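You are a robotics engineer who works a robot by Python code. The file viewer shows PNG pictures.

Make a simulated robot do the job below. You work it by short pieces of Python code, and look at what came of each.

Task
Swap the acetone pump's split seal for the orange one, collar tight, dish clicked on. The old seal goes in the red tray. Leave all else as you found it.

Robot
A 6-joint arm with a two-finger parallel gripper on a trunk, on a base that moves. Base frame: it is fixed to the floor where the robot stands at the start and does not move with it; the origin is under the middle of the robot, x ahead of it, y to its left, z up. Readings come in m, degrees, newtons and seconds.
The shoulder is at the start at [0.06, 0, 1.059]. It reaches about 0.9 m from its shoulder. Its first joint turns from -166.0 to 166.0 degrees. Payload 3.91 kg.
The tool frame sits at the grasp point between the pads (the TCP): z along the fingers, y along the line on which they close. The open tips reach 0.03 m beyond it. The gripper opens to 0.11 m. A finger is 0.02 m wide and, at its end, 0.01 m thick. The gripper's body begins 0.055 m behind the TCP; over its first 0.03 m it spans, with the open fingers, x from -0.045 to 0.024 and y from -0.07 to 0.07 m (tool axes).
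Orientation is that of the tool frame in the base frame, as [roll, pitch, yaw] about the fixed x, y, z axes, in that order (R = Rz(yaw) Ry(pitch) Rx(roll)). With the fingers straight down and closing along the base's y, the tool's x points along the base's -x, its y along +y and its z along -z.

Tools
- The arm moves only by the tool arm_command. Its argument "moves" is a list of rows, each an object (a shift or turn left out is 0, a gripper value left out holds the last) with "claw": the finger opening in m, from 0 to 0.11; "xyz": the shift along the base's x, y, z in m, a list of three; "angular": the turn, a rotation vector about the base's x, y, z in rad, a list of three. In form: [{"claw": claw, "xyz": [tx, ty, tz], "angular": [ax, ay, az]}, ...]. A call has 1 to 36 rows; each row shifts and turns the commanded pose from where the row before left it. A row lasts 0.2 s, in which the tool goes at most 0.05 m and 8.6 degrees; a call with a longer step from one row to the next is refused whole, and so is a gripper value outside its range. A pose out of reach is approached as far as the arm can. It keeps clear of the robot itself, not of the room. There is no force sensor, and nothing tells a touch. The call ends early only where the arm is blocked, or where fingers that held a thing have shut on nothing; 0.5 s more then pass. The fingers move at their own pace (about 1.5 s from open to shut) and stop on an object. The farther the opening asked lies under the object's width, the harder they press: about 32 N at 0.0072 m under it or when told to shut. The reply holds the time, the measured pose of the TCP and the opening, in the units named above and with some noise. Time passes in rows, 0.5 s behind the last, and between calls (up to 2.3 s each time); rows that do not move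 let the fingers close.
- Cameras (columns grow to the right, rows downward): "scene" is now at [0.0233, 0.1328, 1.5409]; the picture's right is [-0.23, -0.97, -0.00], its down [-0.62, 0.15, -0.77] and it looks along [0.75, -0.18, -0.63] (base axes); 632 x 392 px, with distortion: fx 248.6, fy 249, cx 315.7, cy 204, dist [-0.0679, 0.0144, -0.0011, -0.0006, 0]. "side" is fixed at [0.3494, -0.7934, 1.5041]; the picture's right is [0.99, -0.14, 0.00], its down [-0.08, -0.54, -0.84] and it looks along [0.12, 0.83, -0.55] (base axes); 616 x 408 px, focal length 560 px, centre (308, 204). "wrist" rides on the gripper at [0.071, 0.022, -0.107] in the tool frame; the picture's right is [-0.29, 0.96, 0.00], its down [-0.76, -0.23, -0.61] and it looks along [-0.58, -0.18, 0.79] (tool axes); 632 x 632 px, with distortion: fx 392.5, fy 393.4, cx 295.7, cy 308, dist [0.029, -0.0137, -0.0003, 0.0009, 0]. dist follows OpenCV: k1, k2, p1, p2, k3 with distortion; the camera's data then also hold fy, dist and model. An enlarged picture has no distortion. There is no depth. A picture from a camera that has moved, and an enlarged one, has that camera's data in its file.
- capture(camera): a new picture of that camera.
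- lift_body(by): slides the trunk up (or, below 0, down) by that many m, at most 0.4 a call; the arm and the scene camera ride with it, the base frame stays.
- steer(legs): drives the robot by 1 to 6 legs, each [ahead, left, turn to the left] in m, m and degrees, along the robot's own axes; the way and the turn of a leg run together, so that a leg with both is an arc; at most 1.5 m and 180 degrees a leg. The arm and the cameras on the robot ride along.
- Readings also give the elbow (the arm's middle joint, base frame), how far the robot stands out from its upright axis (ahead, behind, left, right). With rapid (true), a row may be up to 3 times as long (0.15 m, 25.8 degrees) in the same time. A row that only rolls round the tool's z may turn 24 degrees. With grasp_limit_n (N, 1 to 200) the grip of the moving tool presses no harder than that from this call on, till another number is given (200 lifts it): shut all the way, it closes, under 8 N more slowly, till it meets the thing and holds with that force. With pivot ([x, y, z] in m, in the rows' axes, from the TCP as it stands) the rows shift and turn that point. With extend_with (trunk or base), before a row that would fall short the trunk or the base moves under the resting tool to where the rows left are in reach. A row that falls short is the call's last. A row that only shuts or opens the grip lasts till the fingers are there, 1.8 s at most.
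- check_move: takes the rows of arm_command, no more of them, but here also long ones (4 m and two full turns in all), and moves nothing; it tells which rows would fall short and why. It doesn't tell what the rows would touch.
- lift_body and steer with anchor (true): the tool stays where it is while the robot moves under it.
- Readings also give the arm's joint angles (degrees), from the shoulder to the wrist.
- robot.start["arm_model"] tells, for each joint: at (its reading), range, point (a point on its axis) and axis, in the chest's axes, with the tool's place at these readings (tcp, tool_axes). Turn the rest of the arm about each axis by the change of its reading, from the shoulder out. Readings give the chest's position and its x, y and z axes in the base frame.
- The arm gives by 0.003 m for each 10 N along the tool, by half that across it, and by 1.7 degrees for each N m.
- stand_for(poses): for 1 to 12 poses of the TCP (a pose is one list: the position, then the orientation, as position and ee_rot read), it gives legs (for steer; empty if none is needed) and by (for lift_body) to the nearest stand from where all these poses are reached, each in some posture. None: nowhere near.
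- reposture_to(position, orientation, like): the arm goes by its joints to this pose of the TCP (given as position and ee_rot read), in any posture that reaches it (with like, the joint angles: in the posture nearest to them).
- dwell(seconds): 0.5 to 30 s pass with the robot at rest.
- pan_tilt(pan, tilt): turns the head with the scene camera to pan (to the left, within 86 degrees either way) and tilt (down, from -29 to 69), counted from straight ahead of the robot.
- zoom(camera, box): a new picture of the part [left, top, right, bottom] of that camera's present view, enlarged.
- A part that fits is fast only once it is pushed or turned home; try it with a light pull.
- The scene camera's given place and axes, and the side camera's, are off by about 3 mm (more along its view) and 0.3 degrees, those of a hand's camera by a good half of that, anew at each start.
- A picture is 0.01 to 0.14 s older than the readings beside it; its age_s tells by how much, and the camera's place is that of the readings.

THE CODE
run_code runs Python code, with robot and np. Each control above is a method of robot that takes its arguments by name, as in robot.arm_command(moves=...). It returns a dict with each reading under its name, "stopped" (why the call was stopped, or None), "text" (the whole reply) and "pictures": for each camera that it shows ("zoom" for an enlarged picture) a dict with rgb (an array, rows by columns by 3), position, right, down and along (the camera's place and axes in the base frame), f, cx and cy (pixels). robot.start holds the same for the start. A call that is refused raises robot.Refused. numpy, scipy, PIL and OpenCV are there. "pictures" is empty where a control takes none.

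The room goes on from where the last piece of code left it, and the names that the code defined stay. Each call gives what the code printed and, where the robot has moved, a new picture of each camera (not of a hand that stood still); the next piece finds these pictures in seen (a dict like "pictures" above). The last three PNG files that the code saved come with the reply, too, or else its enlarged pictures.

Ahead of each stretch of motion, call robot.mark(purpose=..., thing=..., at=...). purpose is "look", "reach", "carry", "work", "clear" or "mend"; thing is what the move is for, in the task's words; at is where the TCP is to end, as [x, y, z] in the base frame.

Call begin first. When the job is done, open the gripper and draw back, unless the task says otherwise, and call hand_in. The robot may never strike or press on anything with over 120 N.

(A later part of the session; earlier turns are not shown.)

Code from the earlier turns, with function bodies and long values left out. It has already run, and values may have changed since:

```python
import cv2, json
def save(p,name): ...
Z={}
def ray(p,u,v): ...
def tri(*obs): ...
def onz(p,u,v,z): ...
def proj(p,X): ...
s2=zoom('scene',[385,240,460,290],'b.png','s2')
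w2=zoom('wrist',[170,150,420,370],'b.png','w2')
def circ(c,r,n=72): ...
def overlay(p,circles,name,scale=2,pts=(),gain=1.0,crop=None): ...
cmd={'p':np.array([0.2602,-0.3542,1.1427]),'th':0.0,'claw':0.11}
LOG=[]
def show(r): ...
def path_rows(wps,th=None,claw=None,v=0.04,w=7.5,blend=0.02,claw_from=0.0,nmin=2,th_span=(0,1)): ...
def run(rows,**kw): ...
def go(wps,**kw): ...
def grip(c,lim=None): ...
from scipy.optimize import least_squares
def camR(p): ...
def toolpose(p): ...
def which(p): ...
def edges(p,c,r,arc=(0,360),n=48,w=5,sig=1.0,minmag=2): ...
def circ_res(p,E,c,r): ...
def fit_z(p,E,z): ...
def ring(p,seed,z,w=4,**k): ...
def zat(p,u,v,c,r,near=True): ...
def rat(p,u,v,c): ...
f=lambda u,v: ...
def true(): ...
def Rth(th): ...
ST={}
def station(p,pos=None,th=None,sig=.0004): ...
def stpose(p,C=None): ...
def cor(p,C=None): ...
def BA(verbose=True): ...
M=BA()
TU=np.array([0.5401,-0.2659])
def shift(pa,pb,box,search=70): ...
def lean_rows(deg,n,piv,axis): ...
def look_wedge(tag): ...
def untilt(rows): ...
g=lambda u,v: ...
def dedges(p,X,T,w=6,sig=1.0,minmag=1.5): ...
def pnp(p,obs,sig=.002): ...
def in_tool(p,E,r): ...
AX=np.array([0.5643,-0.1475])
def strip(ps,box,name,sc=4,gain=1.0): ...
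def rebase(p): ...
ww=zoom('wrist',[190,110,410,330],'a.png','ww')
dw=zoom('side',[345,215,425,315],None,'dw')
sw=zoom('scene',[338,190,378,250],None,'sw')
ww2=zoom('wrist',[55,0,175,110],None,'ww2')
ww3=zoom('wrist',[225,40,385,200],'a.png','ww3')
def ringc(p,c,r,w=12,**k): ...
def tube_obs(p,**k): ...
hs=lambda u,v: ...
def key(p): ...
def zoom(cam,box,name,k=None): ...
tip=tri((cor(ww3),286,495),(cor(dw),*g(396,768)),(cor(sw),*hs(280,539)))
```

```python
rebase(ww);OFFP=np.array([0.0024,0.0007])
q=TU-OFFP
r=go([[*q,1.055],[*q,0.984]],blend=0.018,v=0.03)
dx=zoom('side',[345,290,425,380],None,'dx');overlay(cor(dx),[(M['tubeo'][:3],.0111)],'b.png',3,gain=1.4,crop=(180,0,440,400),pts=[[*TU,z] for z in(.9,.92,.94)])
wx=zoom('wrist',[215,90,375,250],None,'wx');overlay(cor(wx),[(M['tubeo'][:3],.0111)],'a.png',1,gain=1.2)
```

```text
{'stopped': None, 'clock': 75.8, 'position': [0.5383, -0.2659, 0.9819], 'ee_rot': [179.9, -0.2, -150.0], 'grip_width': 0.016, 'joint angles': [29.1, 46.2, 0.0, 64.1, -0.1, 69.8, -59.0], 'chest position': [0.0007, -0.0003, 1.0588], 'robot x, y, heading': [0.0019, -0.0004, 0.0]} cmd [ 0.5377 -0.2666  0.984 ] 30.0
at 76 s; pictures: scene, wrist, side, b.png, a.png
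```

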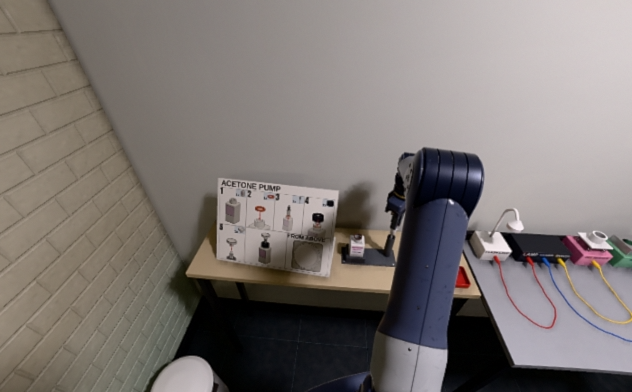

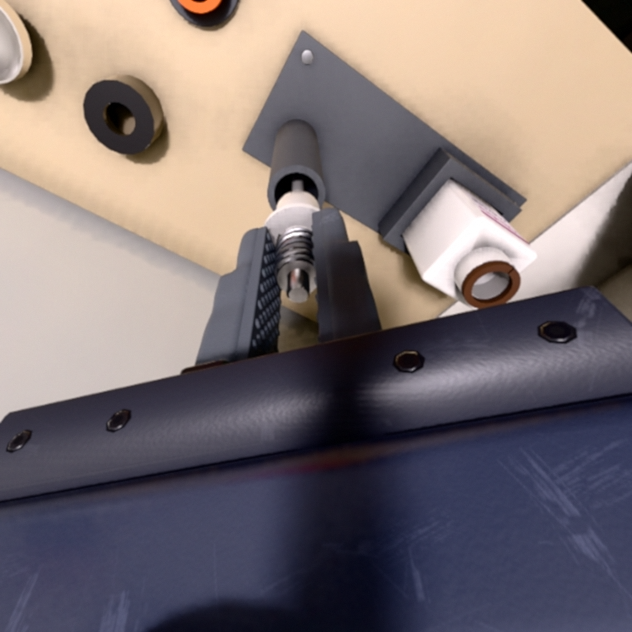

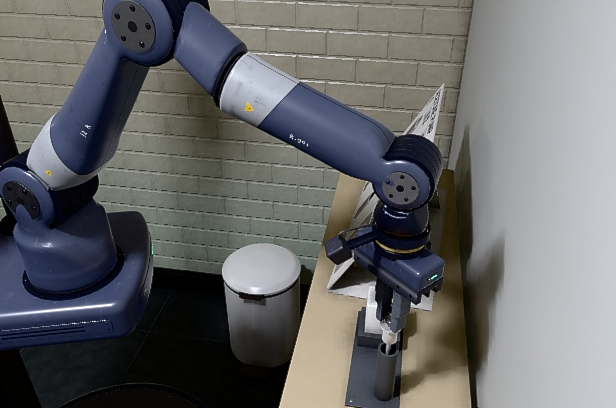

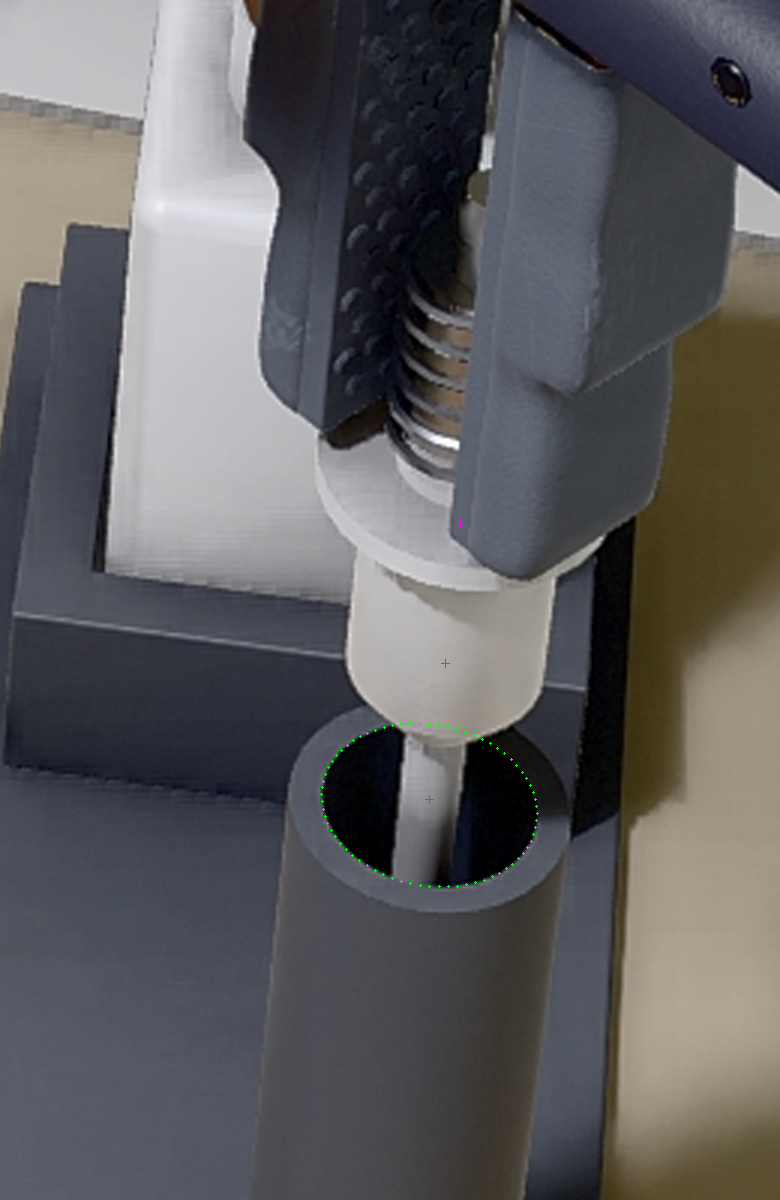

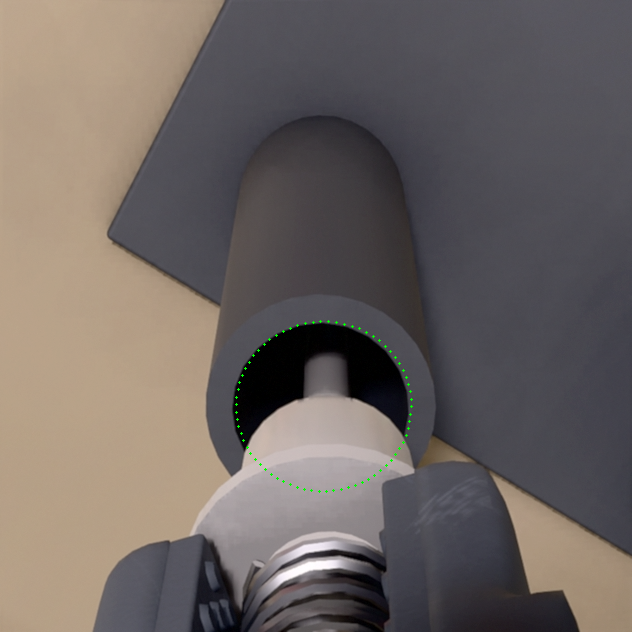

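```python
wx2=zoom('wrist',[60,0,330,180],None,'wx2')
zf=zat(dx,*g(455,591),TU,.015);print('flange bottom',zf)
dz=zf-.8992
r=go([cmd['p']+[0.0001,-0.0006,-0.008],cmd['p']+[0.0001,-0.0006,-dz]],v=0.009)
wy0=zoom('wrist',[190,110,410,330],None,'wy0');print('slip',shift(ww,wy0,(275,450,348,555),30))
dy=zoom('side',[345,290,425,380],None,'dy');overlay(cor(dy),[],'b.png',2,gain=1.4,crop=(180,0,440,400))
```

```text
flange bottom 0.9457
{'stopped': None, 'clock': 77.7, 'position': [0.5372, -0.265, 0.9373], 'ee_rot': [179.9, -0.2, -150.0], 'grip_width': 0.016, 'joint angles': [29.1, 49.6, 0.0, 66.6, -0.1, 64.0, -59.0], 'chest position': [0.0007, -0.0003, 1.0588], 'robot x, y, heading': [0.0019, -0.0004, 0.0]} cmd [ 0.5378 -0.2672  0.9375] 30.0
slip (-0.06, 0.17, 0.91)
at 78 s; pictures: scene, wrist, side, b.png
```

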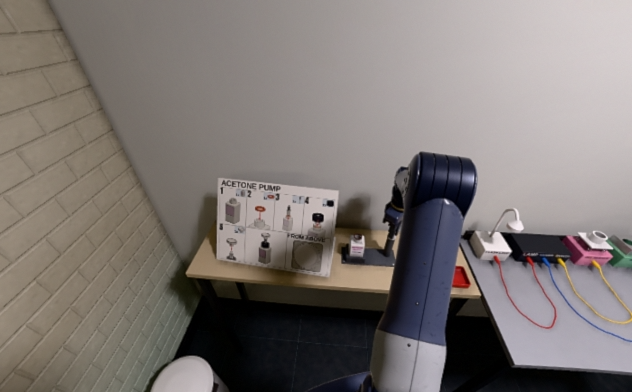

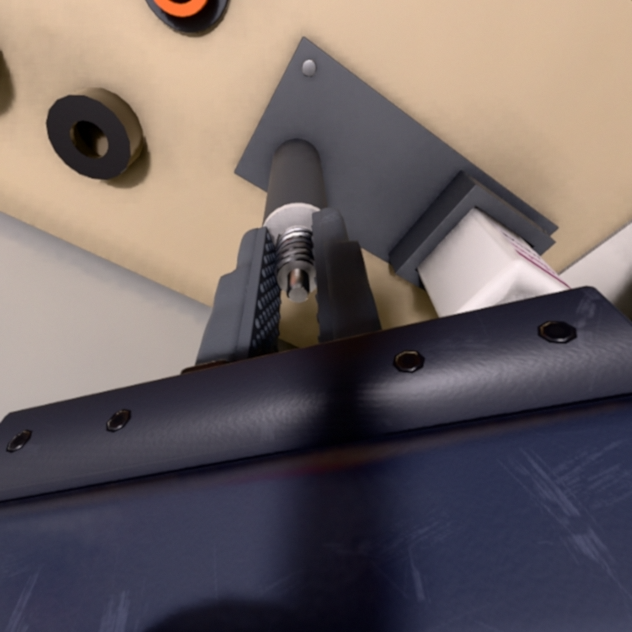

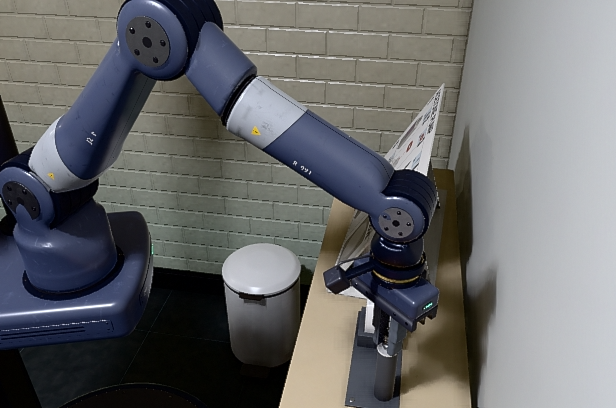

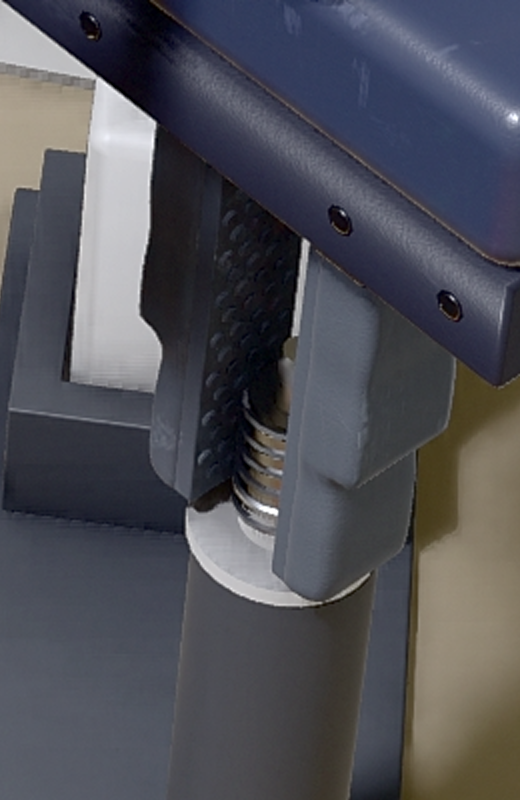

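```python
robot.mark(purpose='clear',thing='pump',at=[*TU,0.98])
r=grip(0.044)
wy=zoom('wrist',[190,110,410,330],None,'wy');print('moved',shift(wy0,wy,(275,450,348,555),30));PUMP_CMD=cmd['p'].copy()
AX=np.array([0.5650,-0.1480])
robot.mark(purpose='reach',thing='old split seal',at=[*AX,0.933])
r=go([[*cmd['p'][:2],0.995],[*AX,0.985],[*AX,0.937]],blend=0.025,v=0.03)
wz=zoom('wrist',[190,100,410,320],None,'wz');overlay(cor(wz),[((*AX,.9066),.015)],'a.png',1)
dz_=zoom('side',[355,255,415,315],None,'dz');t,R=stpose(wz);overlay(cor(dz_),[],'b.png',2,gain=1.5,pts=[t+R@[x,y,.03] for x in(-.0096,.0096) for y in(-.0228,.0228)],crop=(100,0,520,408))
```

```text
{'stopped': None, 'clock': 78.5, 'position': [0.5376, -0.2653, 0.9371], 'ee_rot': [-179.8, -0.1, -150.0], 'grip_width': 0.0441, 'joint angles': [29.1, 49.6, 0.0, 66.6, 0.0, 63.7, -59.1], 'chest position': [0.0007, -0.0003, 1.0588], 'robot x, y, heading': [0.0019, -0.0004, 0.0]} cmd [ 0.5378 -0.2672  0.9375] 30.0
moved (1.57, -2.66, 0.79)
{'stopped': None, 'clock': 81.0, 'position': [0.5632, -0.148, 0.9366], 'ee_rot': [-179.8, -0.1, -150.0], 'grip_width': 0.0441, 'joint angles': [16.3, 46.8, 0.0, 72.1, -0.1, 61.1, -46.2], 'chest position': [0.0007, -0.0, 1.0588], 'robot x, y, heading': [0.0019, -0.0004, 0.0]} cmd [ 0.565 -0.148  0.937] 30.0
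at 81 s; pictures: scene, wrist, side, a.png, b.png
```

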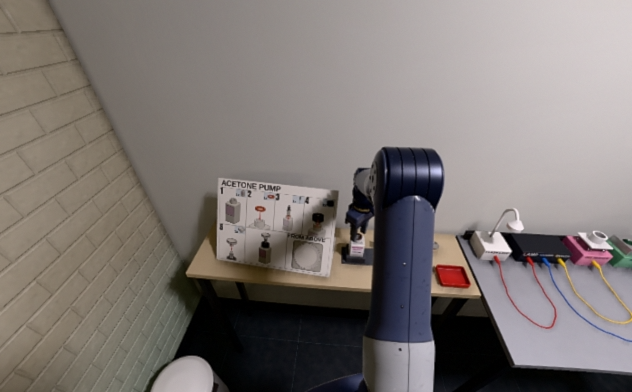

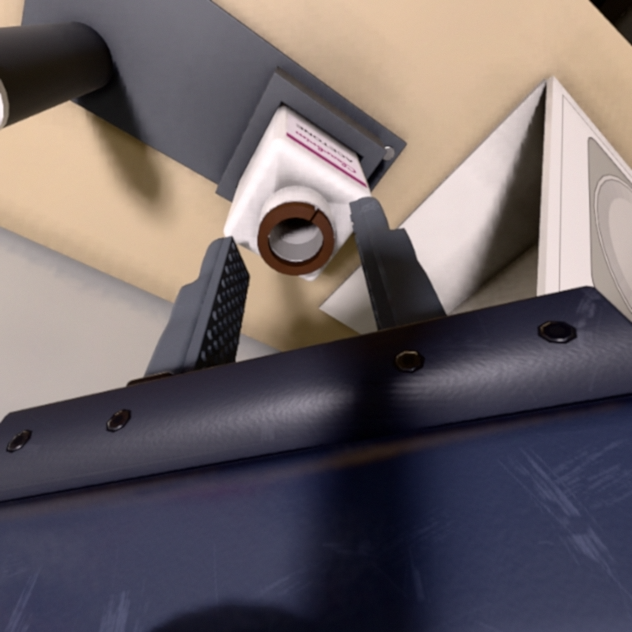

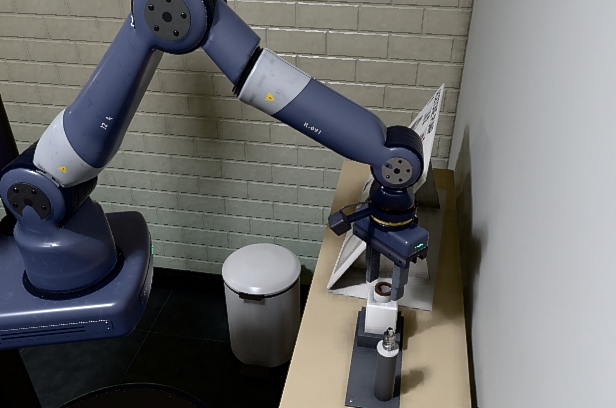

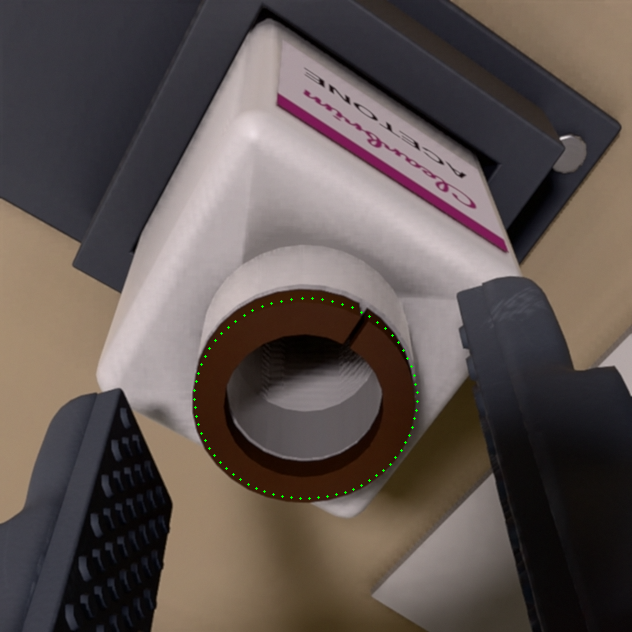

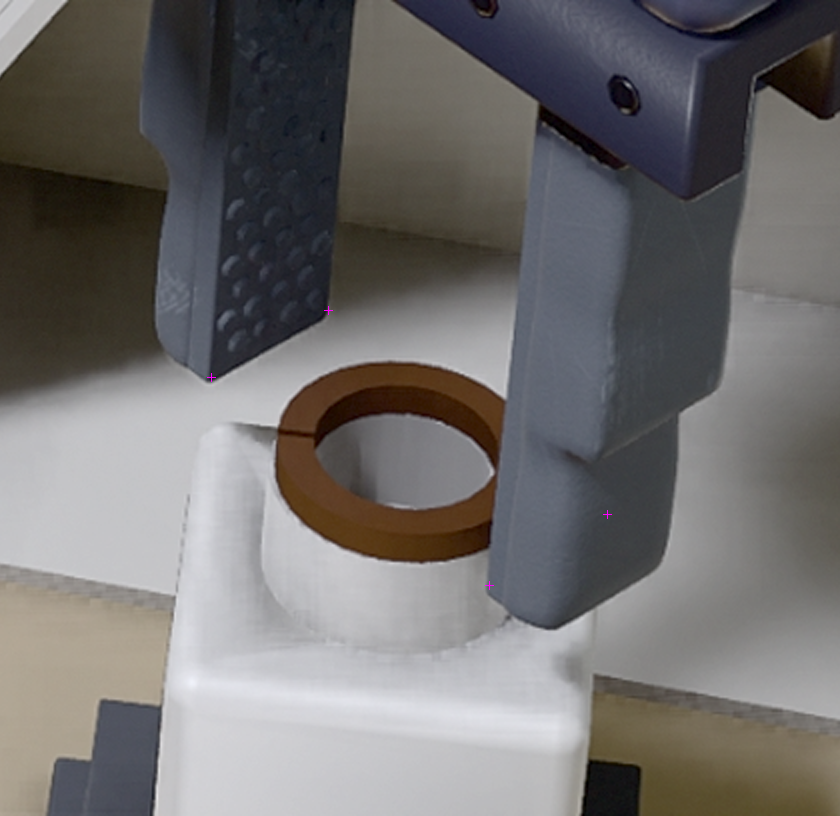

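```python
cmd['p']=cmd['p']+[-0.0002,0,-0.0007]
r=go([[0.5648,-0.148,0.933]])
r=grip(0.0,lim=12)
d_0=zoom('side',[355,255,415,315],None,'d_0');overlay(d_0,[],'c.png',2,gain=1.5,crop=(100,0,520,408));w_0=zoom('wrist',[190,100,410,320],None,'w_0')
robot.mark(purpose='carry',thing='old split seal',at=[0.389,-0.444,0.835])
r=go([cmd['p']+[0,0,0.008]],v=0.004)
d_1=zoom('side',[355,255,415,315],None,'d_1');overlay(d_1,[],'b.png',2,gain=1.5,crop=(100,0,520,408));w_1=zoom('wrist',[190,100,410,320],'a.png','w_1')
```

```text
{'stopped': None, 'clock': 81.6, 'position': [0.5645, -0.1455, 0.9329], 'ee_rot': [-179.8, -0.1, -150.0], 'grip_width': 0.0441, 'joint angles': [16.3, 47.0, 0.0, 72.3, -0.1, 60.7, -46.2], 'chest position': [0.0008, -0.0, 1.0588], 'robot x, y, heading': [0.0019, -0.0004, 0.0]} cmd [ 0.5648 -0.148   0.933 ] 30.0
{'stopped': None, 'clock': 83.9, 'position': [0.5645, -0.1452, 0.9328], 'ee_rot': [-179.8, 0.0, -150.0], 'grip_width': 0.0287, 'joint angles': [16.3, 47.0, 0.0, 72.3, 0.0, 60.6, -46.2], 'chest position': [0.0007, -0.0, 1.0588], 'robot x, y, heading': [0.0019, -0.0004, 0.0]} cmd [ 0.5648 -0.148   0.933 ] 30.0
{'stopped': None, 'clock': 85.2, 'position': [0.5655, -0.1462, 0.9404], 'ee_rot': [-179.8, 0.0, -150.0], 'grip_width': 0.0287, 'joint angles': [16.3, 46.4, 0.0, 71.8, 0.0, 61.7, -46.3], 'chest position': [0.0008, -0.0, 1.0588], 'robot x, y, heading': [0.0019, -0.0004, 0.0]} cmd [ 0.5648 -0.148   0.941 ] 30.0
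at 85 s; pictures: scene, wrist, side, c.png, b.png, a.png
```

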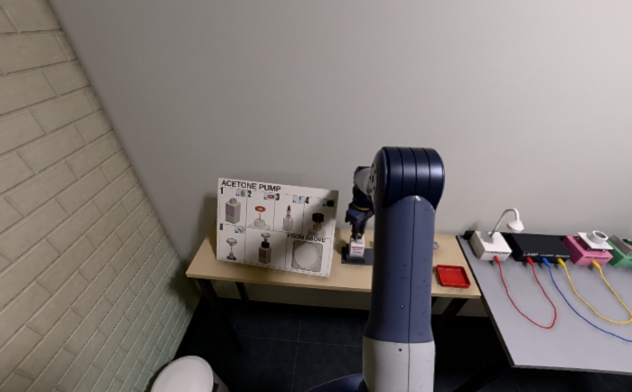

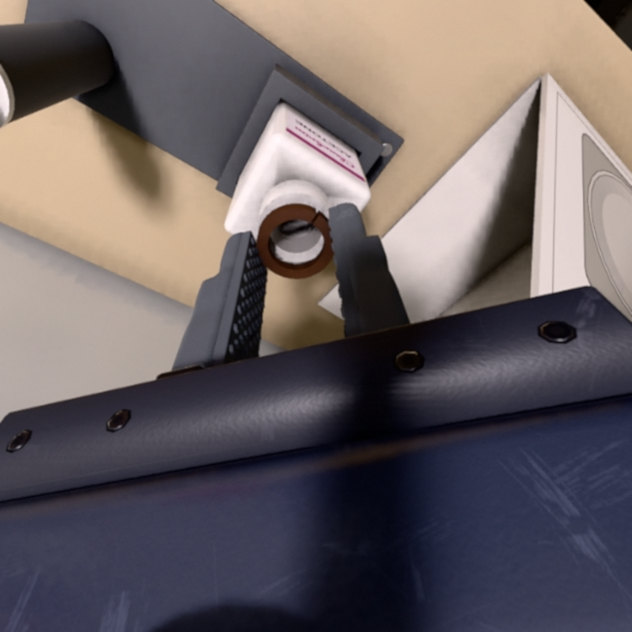

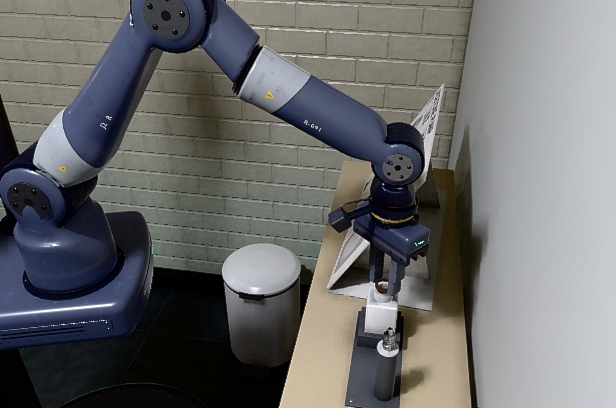

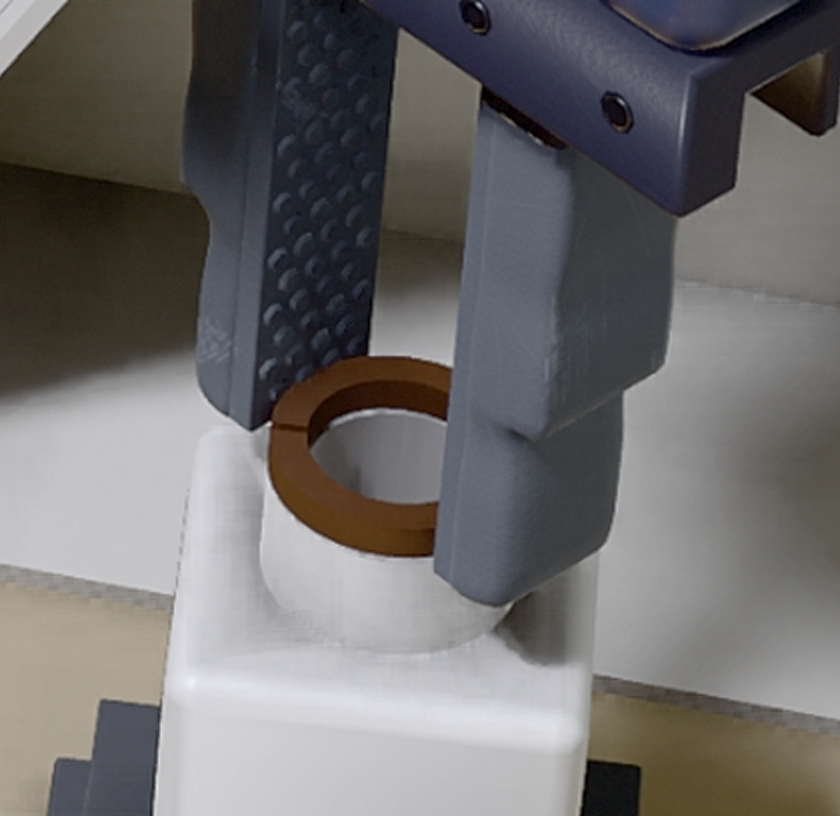

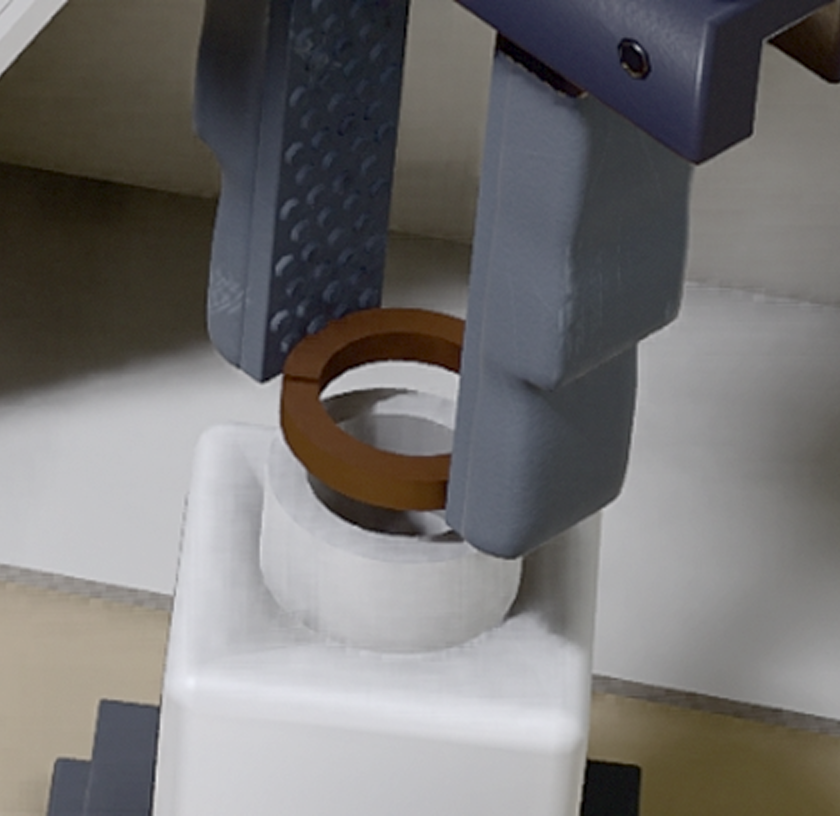

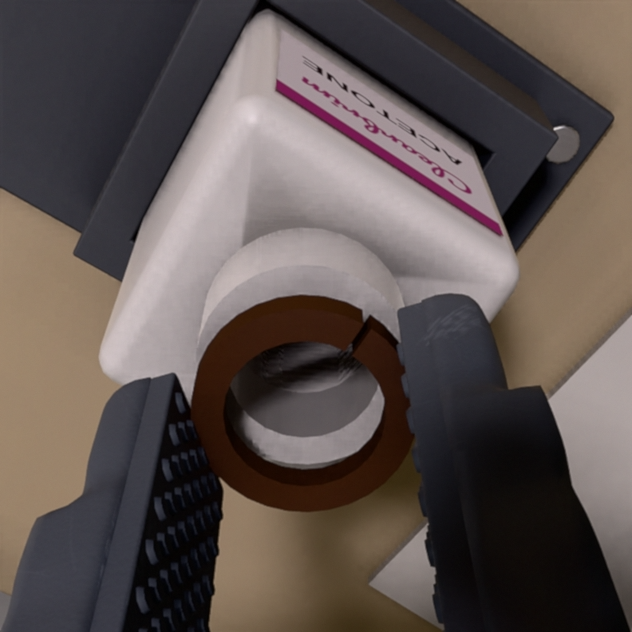

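```python
print('tray corner',tri((cor(s2),421,190),(cor(w2),315,326)))
TR=np.mean([onz(cor(w2),u,v,0.821) for u,v in[(108,174),(327,182),(319,329),(119,323)]],0);print(TR)
r=go([[*cmd['p'][:2],0.995],[0.49,-0.275,0.985],[*TR[:2],0.91],[*TR[:2],0.842]],blend=0.04,th=10)
w_2=zoom('wrist',[120,60,480,420],'a.png','w_2')
```

```text
tray corner (array([ 0.438 , -0.411 ,  0.8215]), [0.0001, 0.0001])
[ 0.387875 -0.443725  0.821   ]
{'stopped': None, 'clock': 88.7, 'position': [0.3875, -0.4431, 0.8434], 'ee_rot': [-179.9, -0.4, -170.2], 'grip_width': 0.0286, 'joint angles': [53.4, 59.2, 0.0, 67.2, -0.4, 53.5, -63.0], 'chest position': [0.0007, -0.0013, 1.0589], 'robot x, y, heading': [0.0019, -0.0004, 0.0]} cmd [ 0.3879 -0.4437  0.842 ] 10.0
at 89 s; pictures: scene, wrist, side, a.png
```

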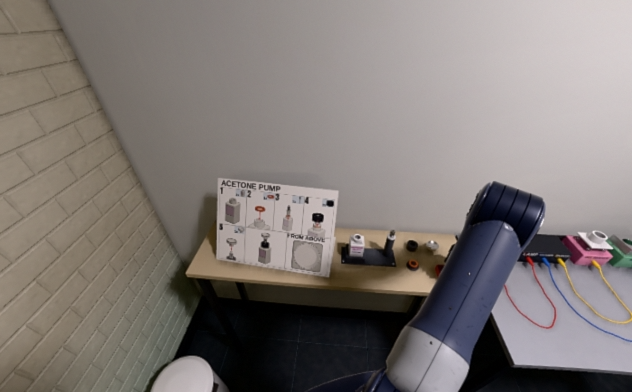

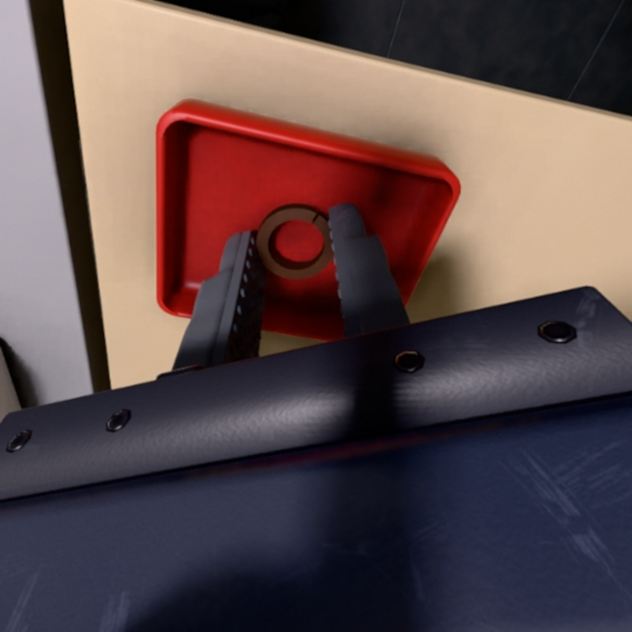

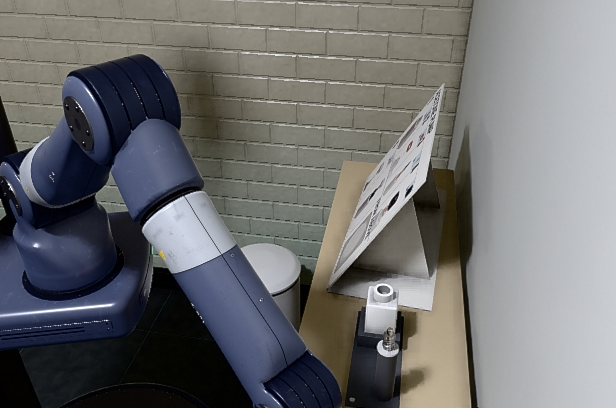

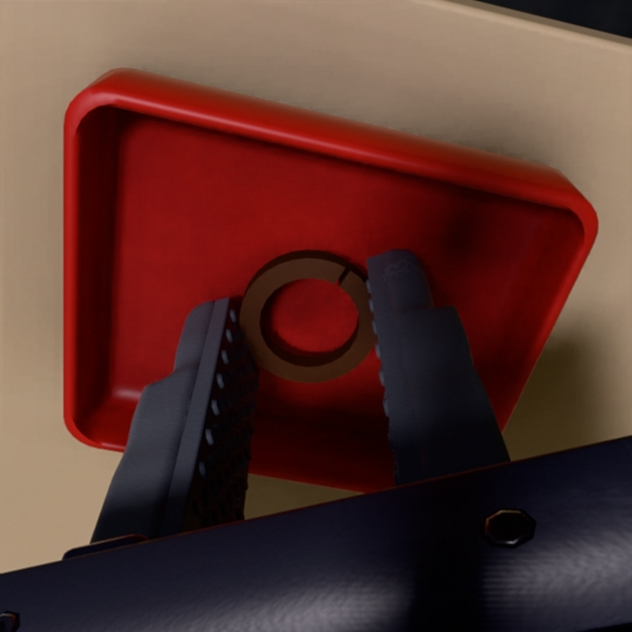

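```python
dneck=zoom('side',[355,255,415,315],None,'dneck');sneck=zoom('scene',[340,222,400,262],None,'sneck')
r=go([[*TR[:2],0.8325]],v=0.004)
robot.mark(purpose='clear',thing='old split seal',at=[*TR[:2],0.87])
r=grip(0.044)
w_3=zoom('wrist',[120,60,480,420],'b.png','w_3')
SP=M['sealo'][:3].copy()
robot.mark(purpose='reach',thing='orange seal',at=[*SP[:2],0.841])
r=go([[*TR[:2],0.885],[*SP[:2],0.885],[*SP[:2],0.851]],blend=0.025,v=0.03,th=30,th_span=(0.15,0.9))
w_4=zoom('wrist',[215,140,375,300],'a.png','w_4')
overlay(cor(dneck),[((0.5645,-0.148,.9025),.0152),((0.5645,-0.148,.9025),.0108)],'c.png',2,crop=(100,100,520,408))
```

```text
{'stopped': None, 'clock': 89.7, 'position': [0.3874, -0.4446, 0.8337], 'ee_rot': [-180.0, 0.0, -170.1], 'grip_width': 0.0287, 'joint angles': [53.6, 60.2, 0.0, 67.0, 0.0, 52.7, -63.5], 'chest position': [0.0006, -0.0011, 1.059], 'robot x, y, heading': [0.0019, -0.0004, 0.0]} cmd [ 0.3879 -0.4437  0.8325] 10.0
{'stopped': None, 'clock': 90.4, 'position': [0.3879, -0.4453, 0.8346], 'ee_rot': [-180.0, 0.0, -170.1], 'grip_width': 0.0438, 'joint angles': [53.7, 60.2, 0.0, 66.9, 0.0, 52.8, -63.6], 'chest position': [0.0005, -0.0011, 1.0589], 'robot x, y, heading': [0.0019, -0.0004, 0.0]} cmd [ 0.3879 -0.4437  0.8325] 10.0
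{'stopped': None, 'clock': 92.8, 'position': [0.4684, -0.3357, 0.8496], 'ee_rot': [179.9, 0.0, -150.3], 'grip_width': 0.0439, 'joint angles': [39.4, 55.8, 0.0, 72.8, 0.1, 51.4, -69.2], 'chest position': [0.001, -0.001, 1.0589], 'robot x, y, heading': [0.0019, -0.0004, 0.0]} cmd [ 0.4693 -0.337   0.851 ] 30.0
at 93 s; pictures: scene, wrist, side, b.png, a.png, c.png
```

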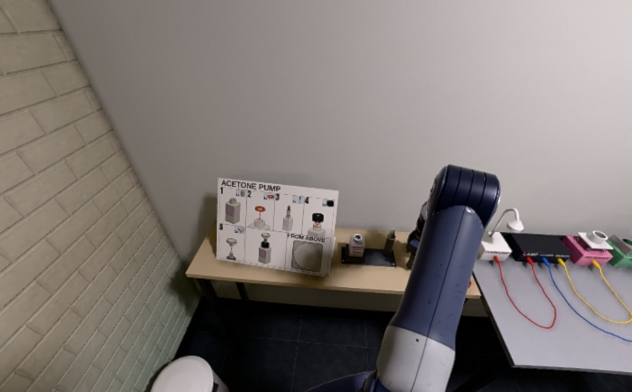

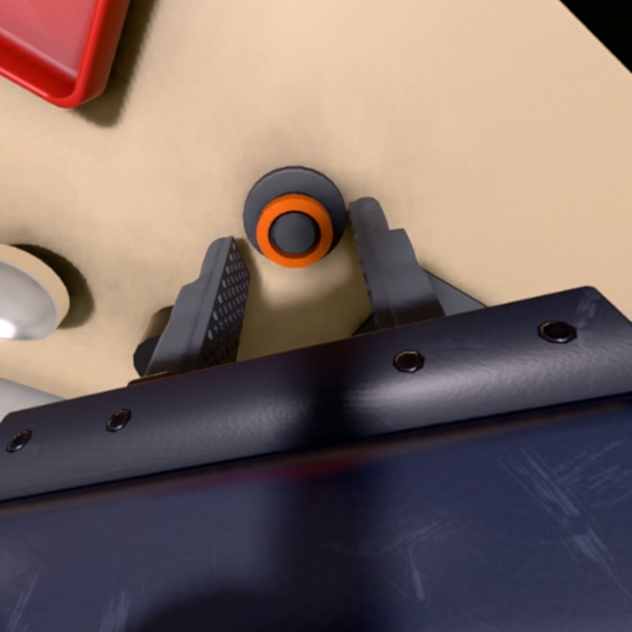

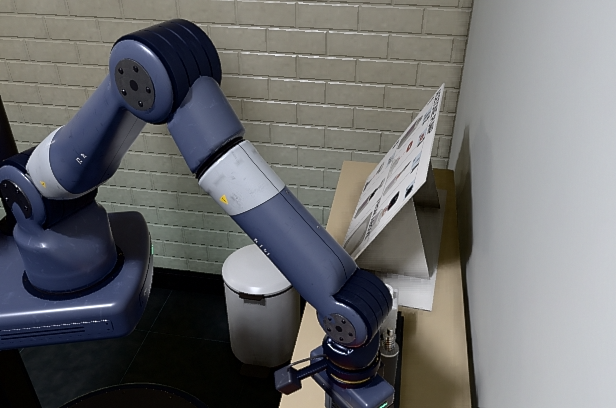

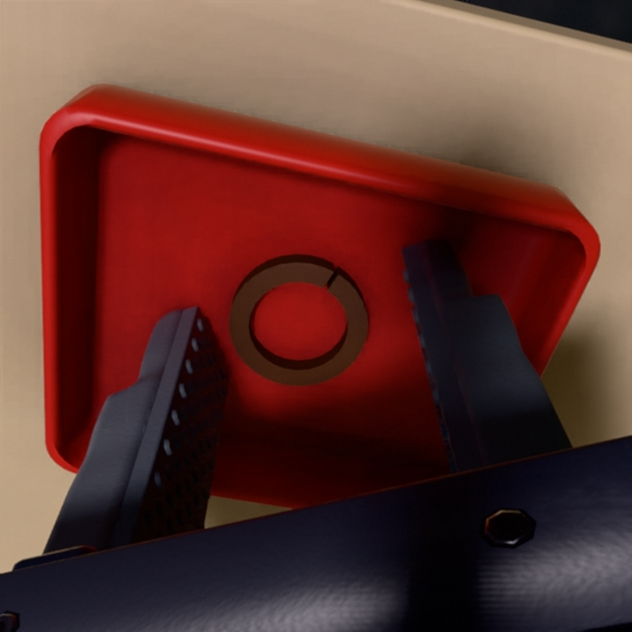

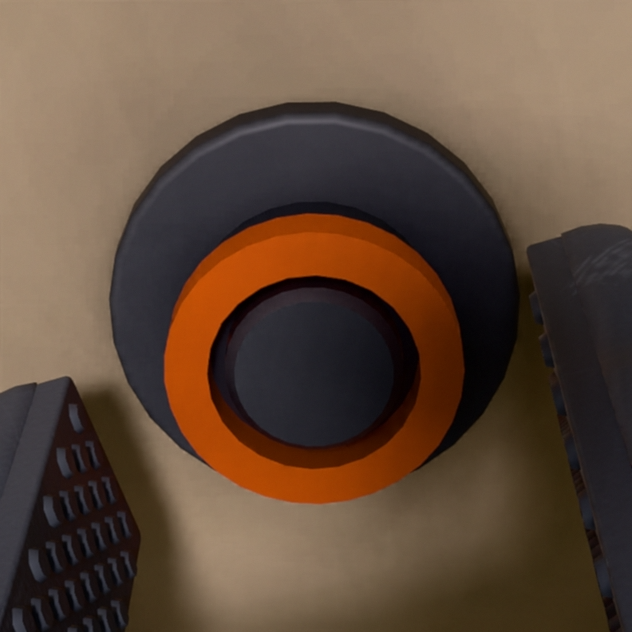

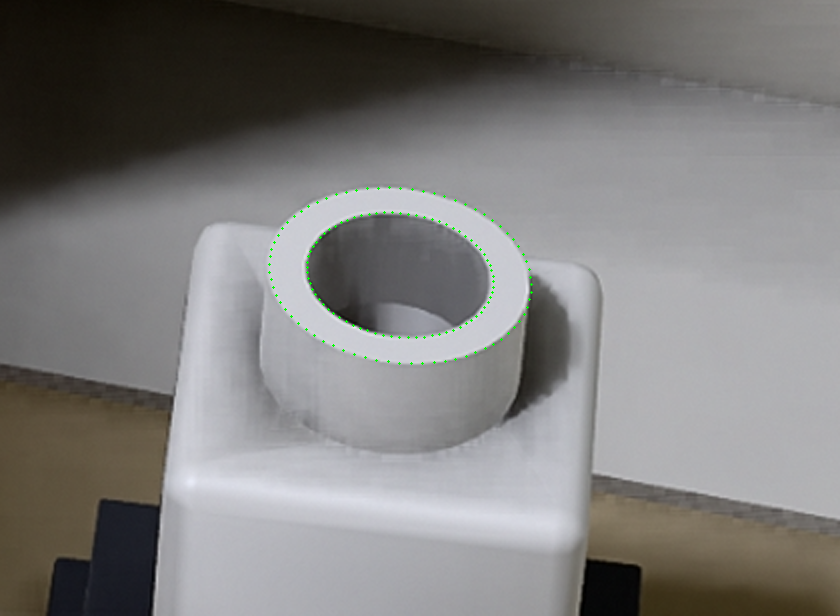

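```python
def seal_fit(p,so,si,z):
    pc=cor(p);th=ST[key(p)]['th'];a0=163+th
    Eo=ring(pc,so,z,w=3,arc=(a0+85,a0+275));Ei=ring(pc,si,z,w=3,arc=(a0-85,a0+85))
    t,R=stpose(p)
    s=least_squares(lambda q:np.r_[circ_res(pc,Eo,q[:3],.015),circ_res(pc,Ei,q[:3],q[3])],np.r_[t+[0,0,-.03],.0105],x_scale=1e-3,loss='soft_l1')
    return (R.T@(s.x[:3]-t)*1e3).round(2),s.x.round(4),np.std(s.fun).round(2)
print('old held',seal_fit(w_1,[(191,405),(303,308),(415,410),(305,511)],[(224,410),(302,341),(384,408),(303,484)],.9146))
print('old on neck',seal_fit(wz,[(193,398),(305,300),(418,398),(305,502)],[(226,398),(303,334),(383,398),(305,476)],.9066))
nf=seal_fit(w_4,[(164,365),(315,231),(465,368),(315,504)],[(209,368),(313,276),(420,368),(315,468)],.8145);print('new',nf)
print(zat(w_4,315,213,nf[1],.015))
```

```text
ring [ 0.5645 -0.1482  0.9146] 0.015 39 0.34
ring [ 0.5645 -0.1482  0.9146] 0.0107 46 0.34
old held (array([ 0.13, -0.13, 26.82]), array([ 0.5647, -0.1482,  0.9142,  0.0107]), np.float64(0.37))
ring [ 0.5657 -0.1481  0.9066] 0.015 48 0.19
ring [ 0.5657 -0.1481  0.9066] 0.0108 43 0.27
old on neck (array([-0.41, -0.42, 30.14]), array([ 0.5656, -0.1482,  0.9069,  0.0108]), np.float64(0.24))
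ring [ 0.4699 -0.3377  0.8145] 0.0152 47 0.29
ring [ 0.47   -0.3377  0.8145] 0.0108 48 0.23
new (array([ 0.7 , -0.57, 34.49]), array([ 0.469 , -0.3379,  0.8165,  0.0106]), np.float64(0.3))
0.8119
at 93 s; pictures: none, as the robot has not moved
```

```python
r=go([cmd['p']+[0,-0.0007,-0.0085]],v=0.004)
def seal_auto(p,zt):
    t,R=stpose(p);pc=cor(p);th=ST[key(p)]['th'];a0=163+th
    im=p['rgb'].astype(int);m=(im[...,0]>90)&(im[...,0]>1.9*im[...,1])&(im[...,2]<0.25*im[...,0])
    n,lab,st,ce=cv2.connectedComponentsWithStats(m.astype(np.uint8));i=1+st[1:,4].argmax();x,y,w,h=st[i,:4]
    z=t[2]-zt;c=onz(pc,x+w/2,y+h*0.532,z)
    Eo=ringc(p,c,.015,w=8,arc=(a0+95,a0+265))[2];Ei=ringc(p,c,.0107,w=8,arc=(a0-85,a0+85))[2]
    s=least_squares(lambda q:np.r_[circ_res(pc,Eo,q[:3],.01507),circ_res(pc,Ei,q[:3],.0107)],t+[0,0,-zt],x_scale=1e-3,loss='soft_l1')
    return (R.T@(s.x[:3]-t)*1e3).round(2),s.x.round(4),np.std(s.fun).round(2)
print(seal_auto(w_4,.035))
w_5=zoom('wrist',[215,140,375,300],'a.png','w_5');print(seal_auto(w_5,.0266))
```

```text
{'stopped': None, 'clock': 93.9, 'position': [0.4695, -0.339, 0.8427], 'ee_rot': [179.9, 0.1, -150.3], 'grip_width': 0.0439, 'joint angles': [39.6, 56.8, 0.0, 72.4, 0.1, 50.8, -69.4], 'chest position': [0.0009, -0.001, 1.0589], 'robot x, y, heading': [0.0019, -0.0004, 0.0]} cmd [ 0.4693 -0.3377  0.8425] 30.0
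 ring wrist [ 0.4691 -0.3378  0.816 ] 0.0151 48 0.4
 ring wrist [ 0.4693 -0.3378  0.816 ] 0.0107 48 0.23
(array([ 0.16, -0.74, 35.5 ]), array([ 0.4695, -0.3378,  0.8155]), np.float64(0.32))
 ring wrist [ 0.4683 -0.3363  0.8159] 0.015 47 0.33
 ring wrist [ 0.4685 -0.3362  0.8159] 0.0106 48 0.24
(array([-0.76,  1.5 , 27.97]), array([ 0.4692, -0.3361,  0.8145]), np.float64(0.33))
at 94 s; pictures: scene, wrist, side, a.png
```

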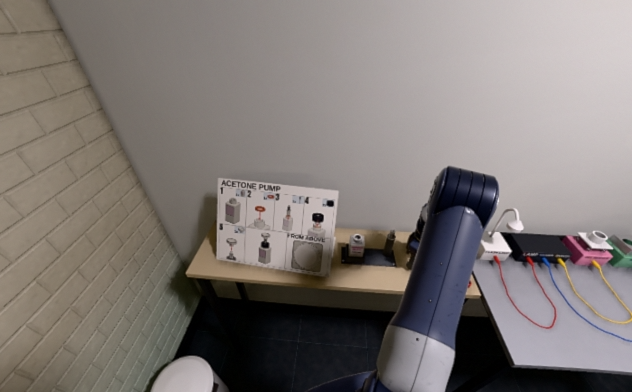

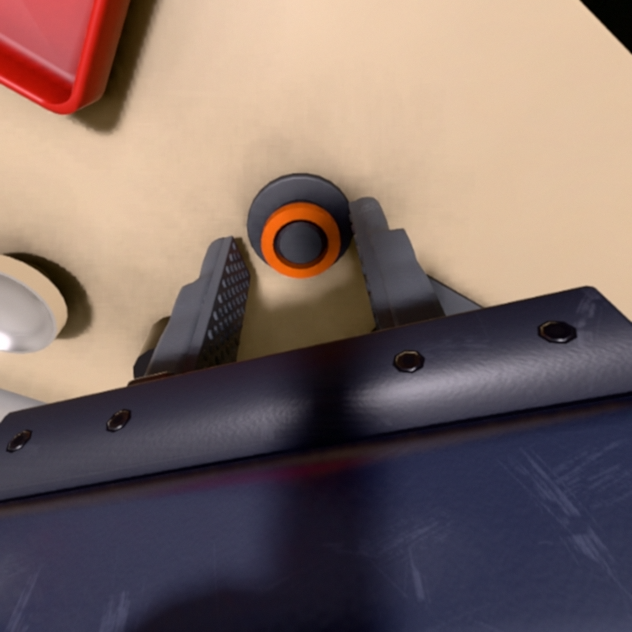

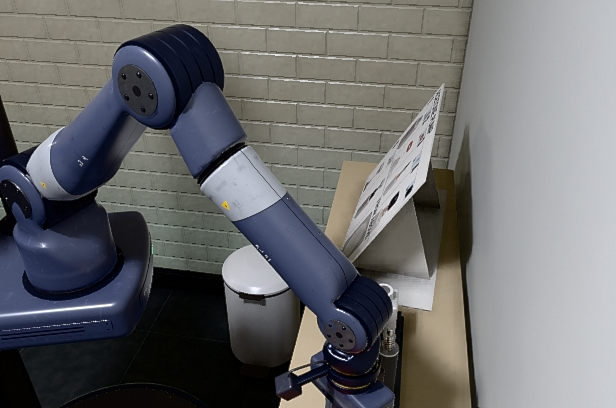

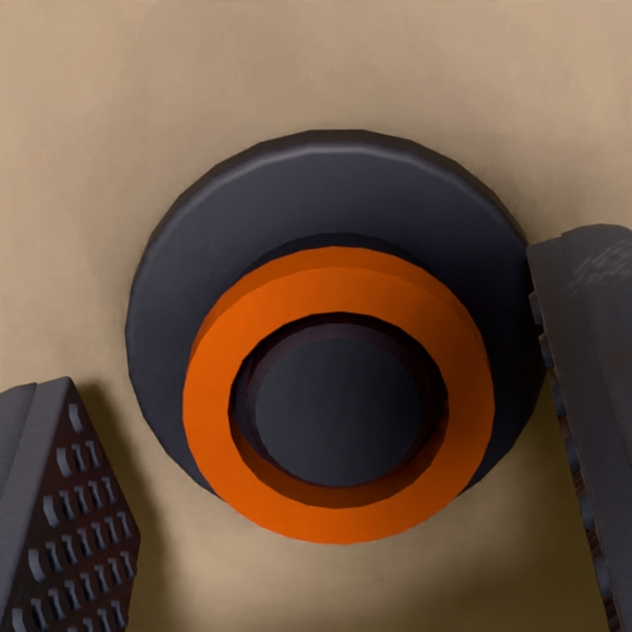

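```python
r=go([cmd['p']+[-0.0001,0.0008,-0.0013]],nmin=1)
w_6=zoom('wrist',[215,140,375,300],'a.png','w_6');sf=seal_auto(w_6,.0266);print(sf)
if abs(sf[0][1])<1.3 and 25<sf[0][2]<27.7:
    r=grip(0.0,lim=12)
    w_7=zoom('wrist',[215,140,375,300],'b.png','w_7');print(seal_auto(w_7,.0266))
```

```text
{'stopped': None, 'clock': 94.4, 'position': [0.4689, -0.3364, 0.8408], 'ee_rot': [179.9, 0.1, -150.3], 'grip_width': 0.0439, 'joint angles': [39.6, 56.9, 0.0, 72.5, 0.1, 50.5, -69.3], 'chest position': [0.001, -0.001, 1.0589], 'robot x, y, heading': [0.0019, -0.0004, 0.0]} cmd [ 0.4692 -0.3369  0.8412] 30.0
 ring wrist [ 0.4694 -0.3361  0.8146] 0.0152 47 0.37
 ring wrist [ 0.4695 -0.3361  0.8146] 0.0107 48 0.24
(array([-0.48,  0.66, 26.13]), array([ 0.4693, -0.3361,  0.8151]), np.float64(0.33))
{'stopped': None, 'clock': 96.4, 'position': [0.4689, -0.3362, 0.841], 'ee_rot': [-179.9, 0.1, -150.3], 'grip_width': 0.0287, 'joint angles': [39.6, 56.9, 0.0, 72.5, 0.2, 50.5, -69.4], 'chest position': [0.0008, -0.0009, 1.0589], 'robot x, y, heading': [0.0019, -0.0004, 0.0]} cmd [ 0.4692 -0.3369  0.8412] 30.0
 ring wrist [ 0.4701 -0.3367  0.8146] 0.0151 42 0.73
 ring wrist [ 0.4701 -0.3367  0.8146] 0.0107 48 0.26
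(array([-0.78, -0.2 , 26.44]), array([ 0.4699, -0.3367,  0.8148]), np.float64(0.42))
at 96 s; pictures: scene, wrist, side, a.png, b.png
```

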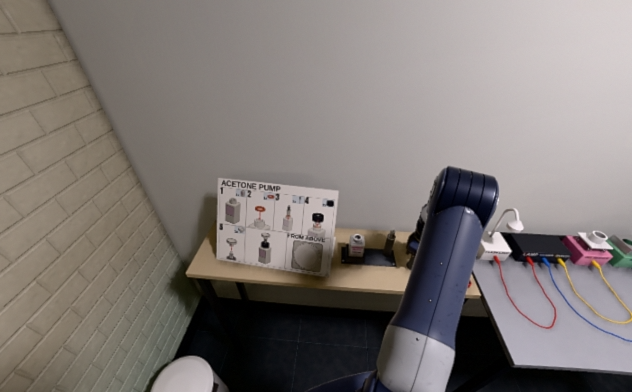

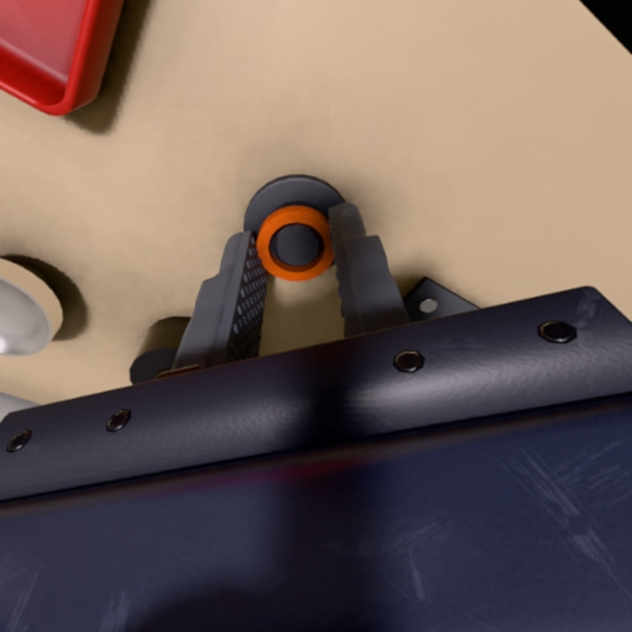

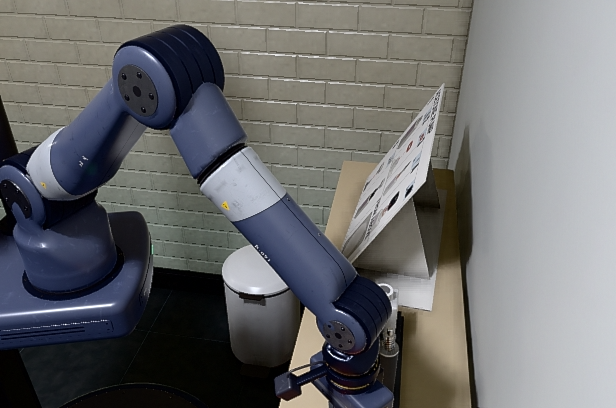

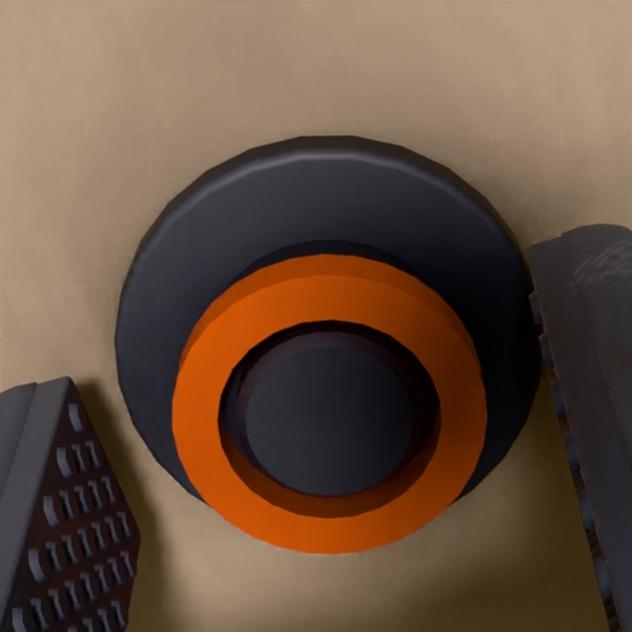

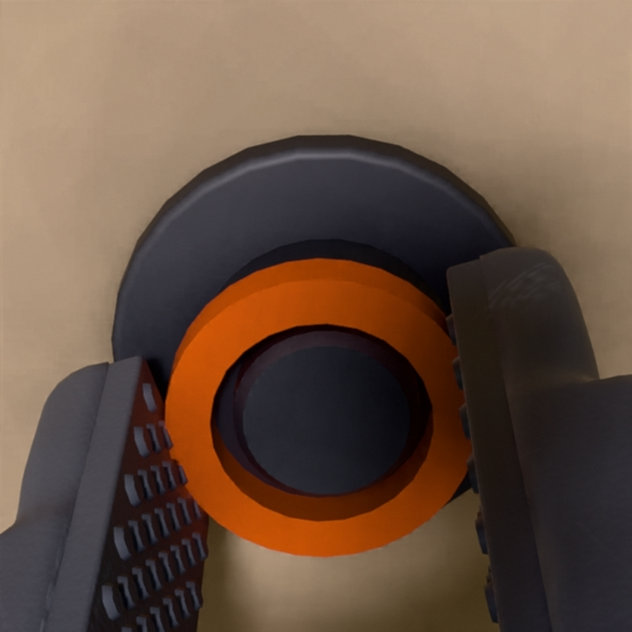

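```python
AX=np.array([0.5644,-0.1480])
robot.mark(purpose='carry',thing='orange seal',at=[0.5636,-0.1482,0.933])
r=go([cmd['p']+[0,0,0.012]],v=0.006)
w_8=zoom('wrist',[215,140,375,300],'c.png','w_8');sp=shift(w_7,w_8,(230,125,420,190),70);ss=shift(w_7,w_8,(230,500,410,560),30);print('peg',sp,'seal',ss)
if sp[1]<-20 and abs(ss[1])<6:
    q=[0.5636,-0.1488]
    r=go([[*cmd['p'][:2],0.99],[*q,0.99],[*q,0.9375]],blend=0.04,v=0.035)
    w_9=zoom('wrist',[215,140,375,300],'a.png','w_9');print(seal_auto(w_9,.0266));w_9b=zoom('wrist',[190,100,410,320],'c.png','w_9b')
    d_9=zoom('side',[355,255,415,315],None,'d_9');overlay(d_9,[],'b.png',2,gain=1.3,crop=(100,0,520,408))
```

```text
{'stopped': None, 'clock': 97.5, 'position': [0.4681, -0.3366, 0.8533], 'ee_rot': [179.8, 0.0, -150.3], 'grip_width': 0.0287, 'joint angles': [39.6, 55.6, 0.0, 72.5, 0.2, 52.0, -69.4], 'chest position': [0.0009, -0.001, 1.0589], 'robot x, y, heading': [0.0019, -0.0004, 0.0]} cmd [ 0.4692 -0.3369  0.8532] 30.0
peg (-6.25, -34.99, 0.97) seal (2.12, -0.04, 0.95)
{'stopped': None, 'clock': 101.1, 'position': [0.5624, -0.1481, 0.9377], 'ee_rot': [179.9, 0.2, -150.4], 'grip_width': 0.0287, 'joint angles': [16.5, 46.5, 0.0, 72.3, 0.3, 61.0, -46.2], 'chest position': [0.0014, -0.0, 1.0584], 'robot x, y, heading': [0.0019, -0.0004, 0.0]} cmd [ 0.5636 -0.1488  0.9375] 30.0
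 ring wrist [ 0.5648 -0.1484  0.9109] 0.0148 42 0.73
 ring wrist [ 0.5645 -0.1485  0.9109] 0.0108 47 0.32
(array([-0.78, -0.17, 26.42]), array([ 0.5644, -0.1486,  0.9111]), np.float64(0.77))
at 101 s; pictures: scene, wrist, side, a.png, c.png, b.png
```

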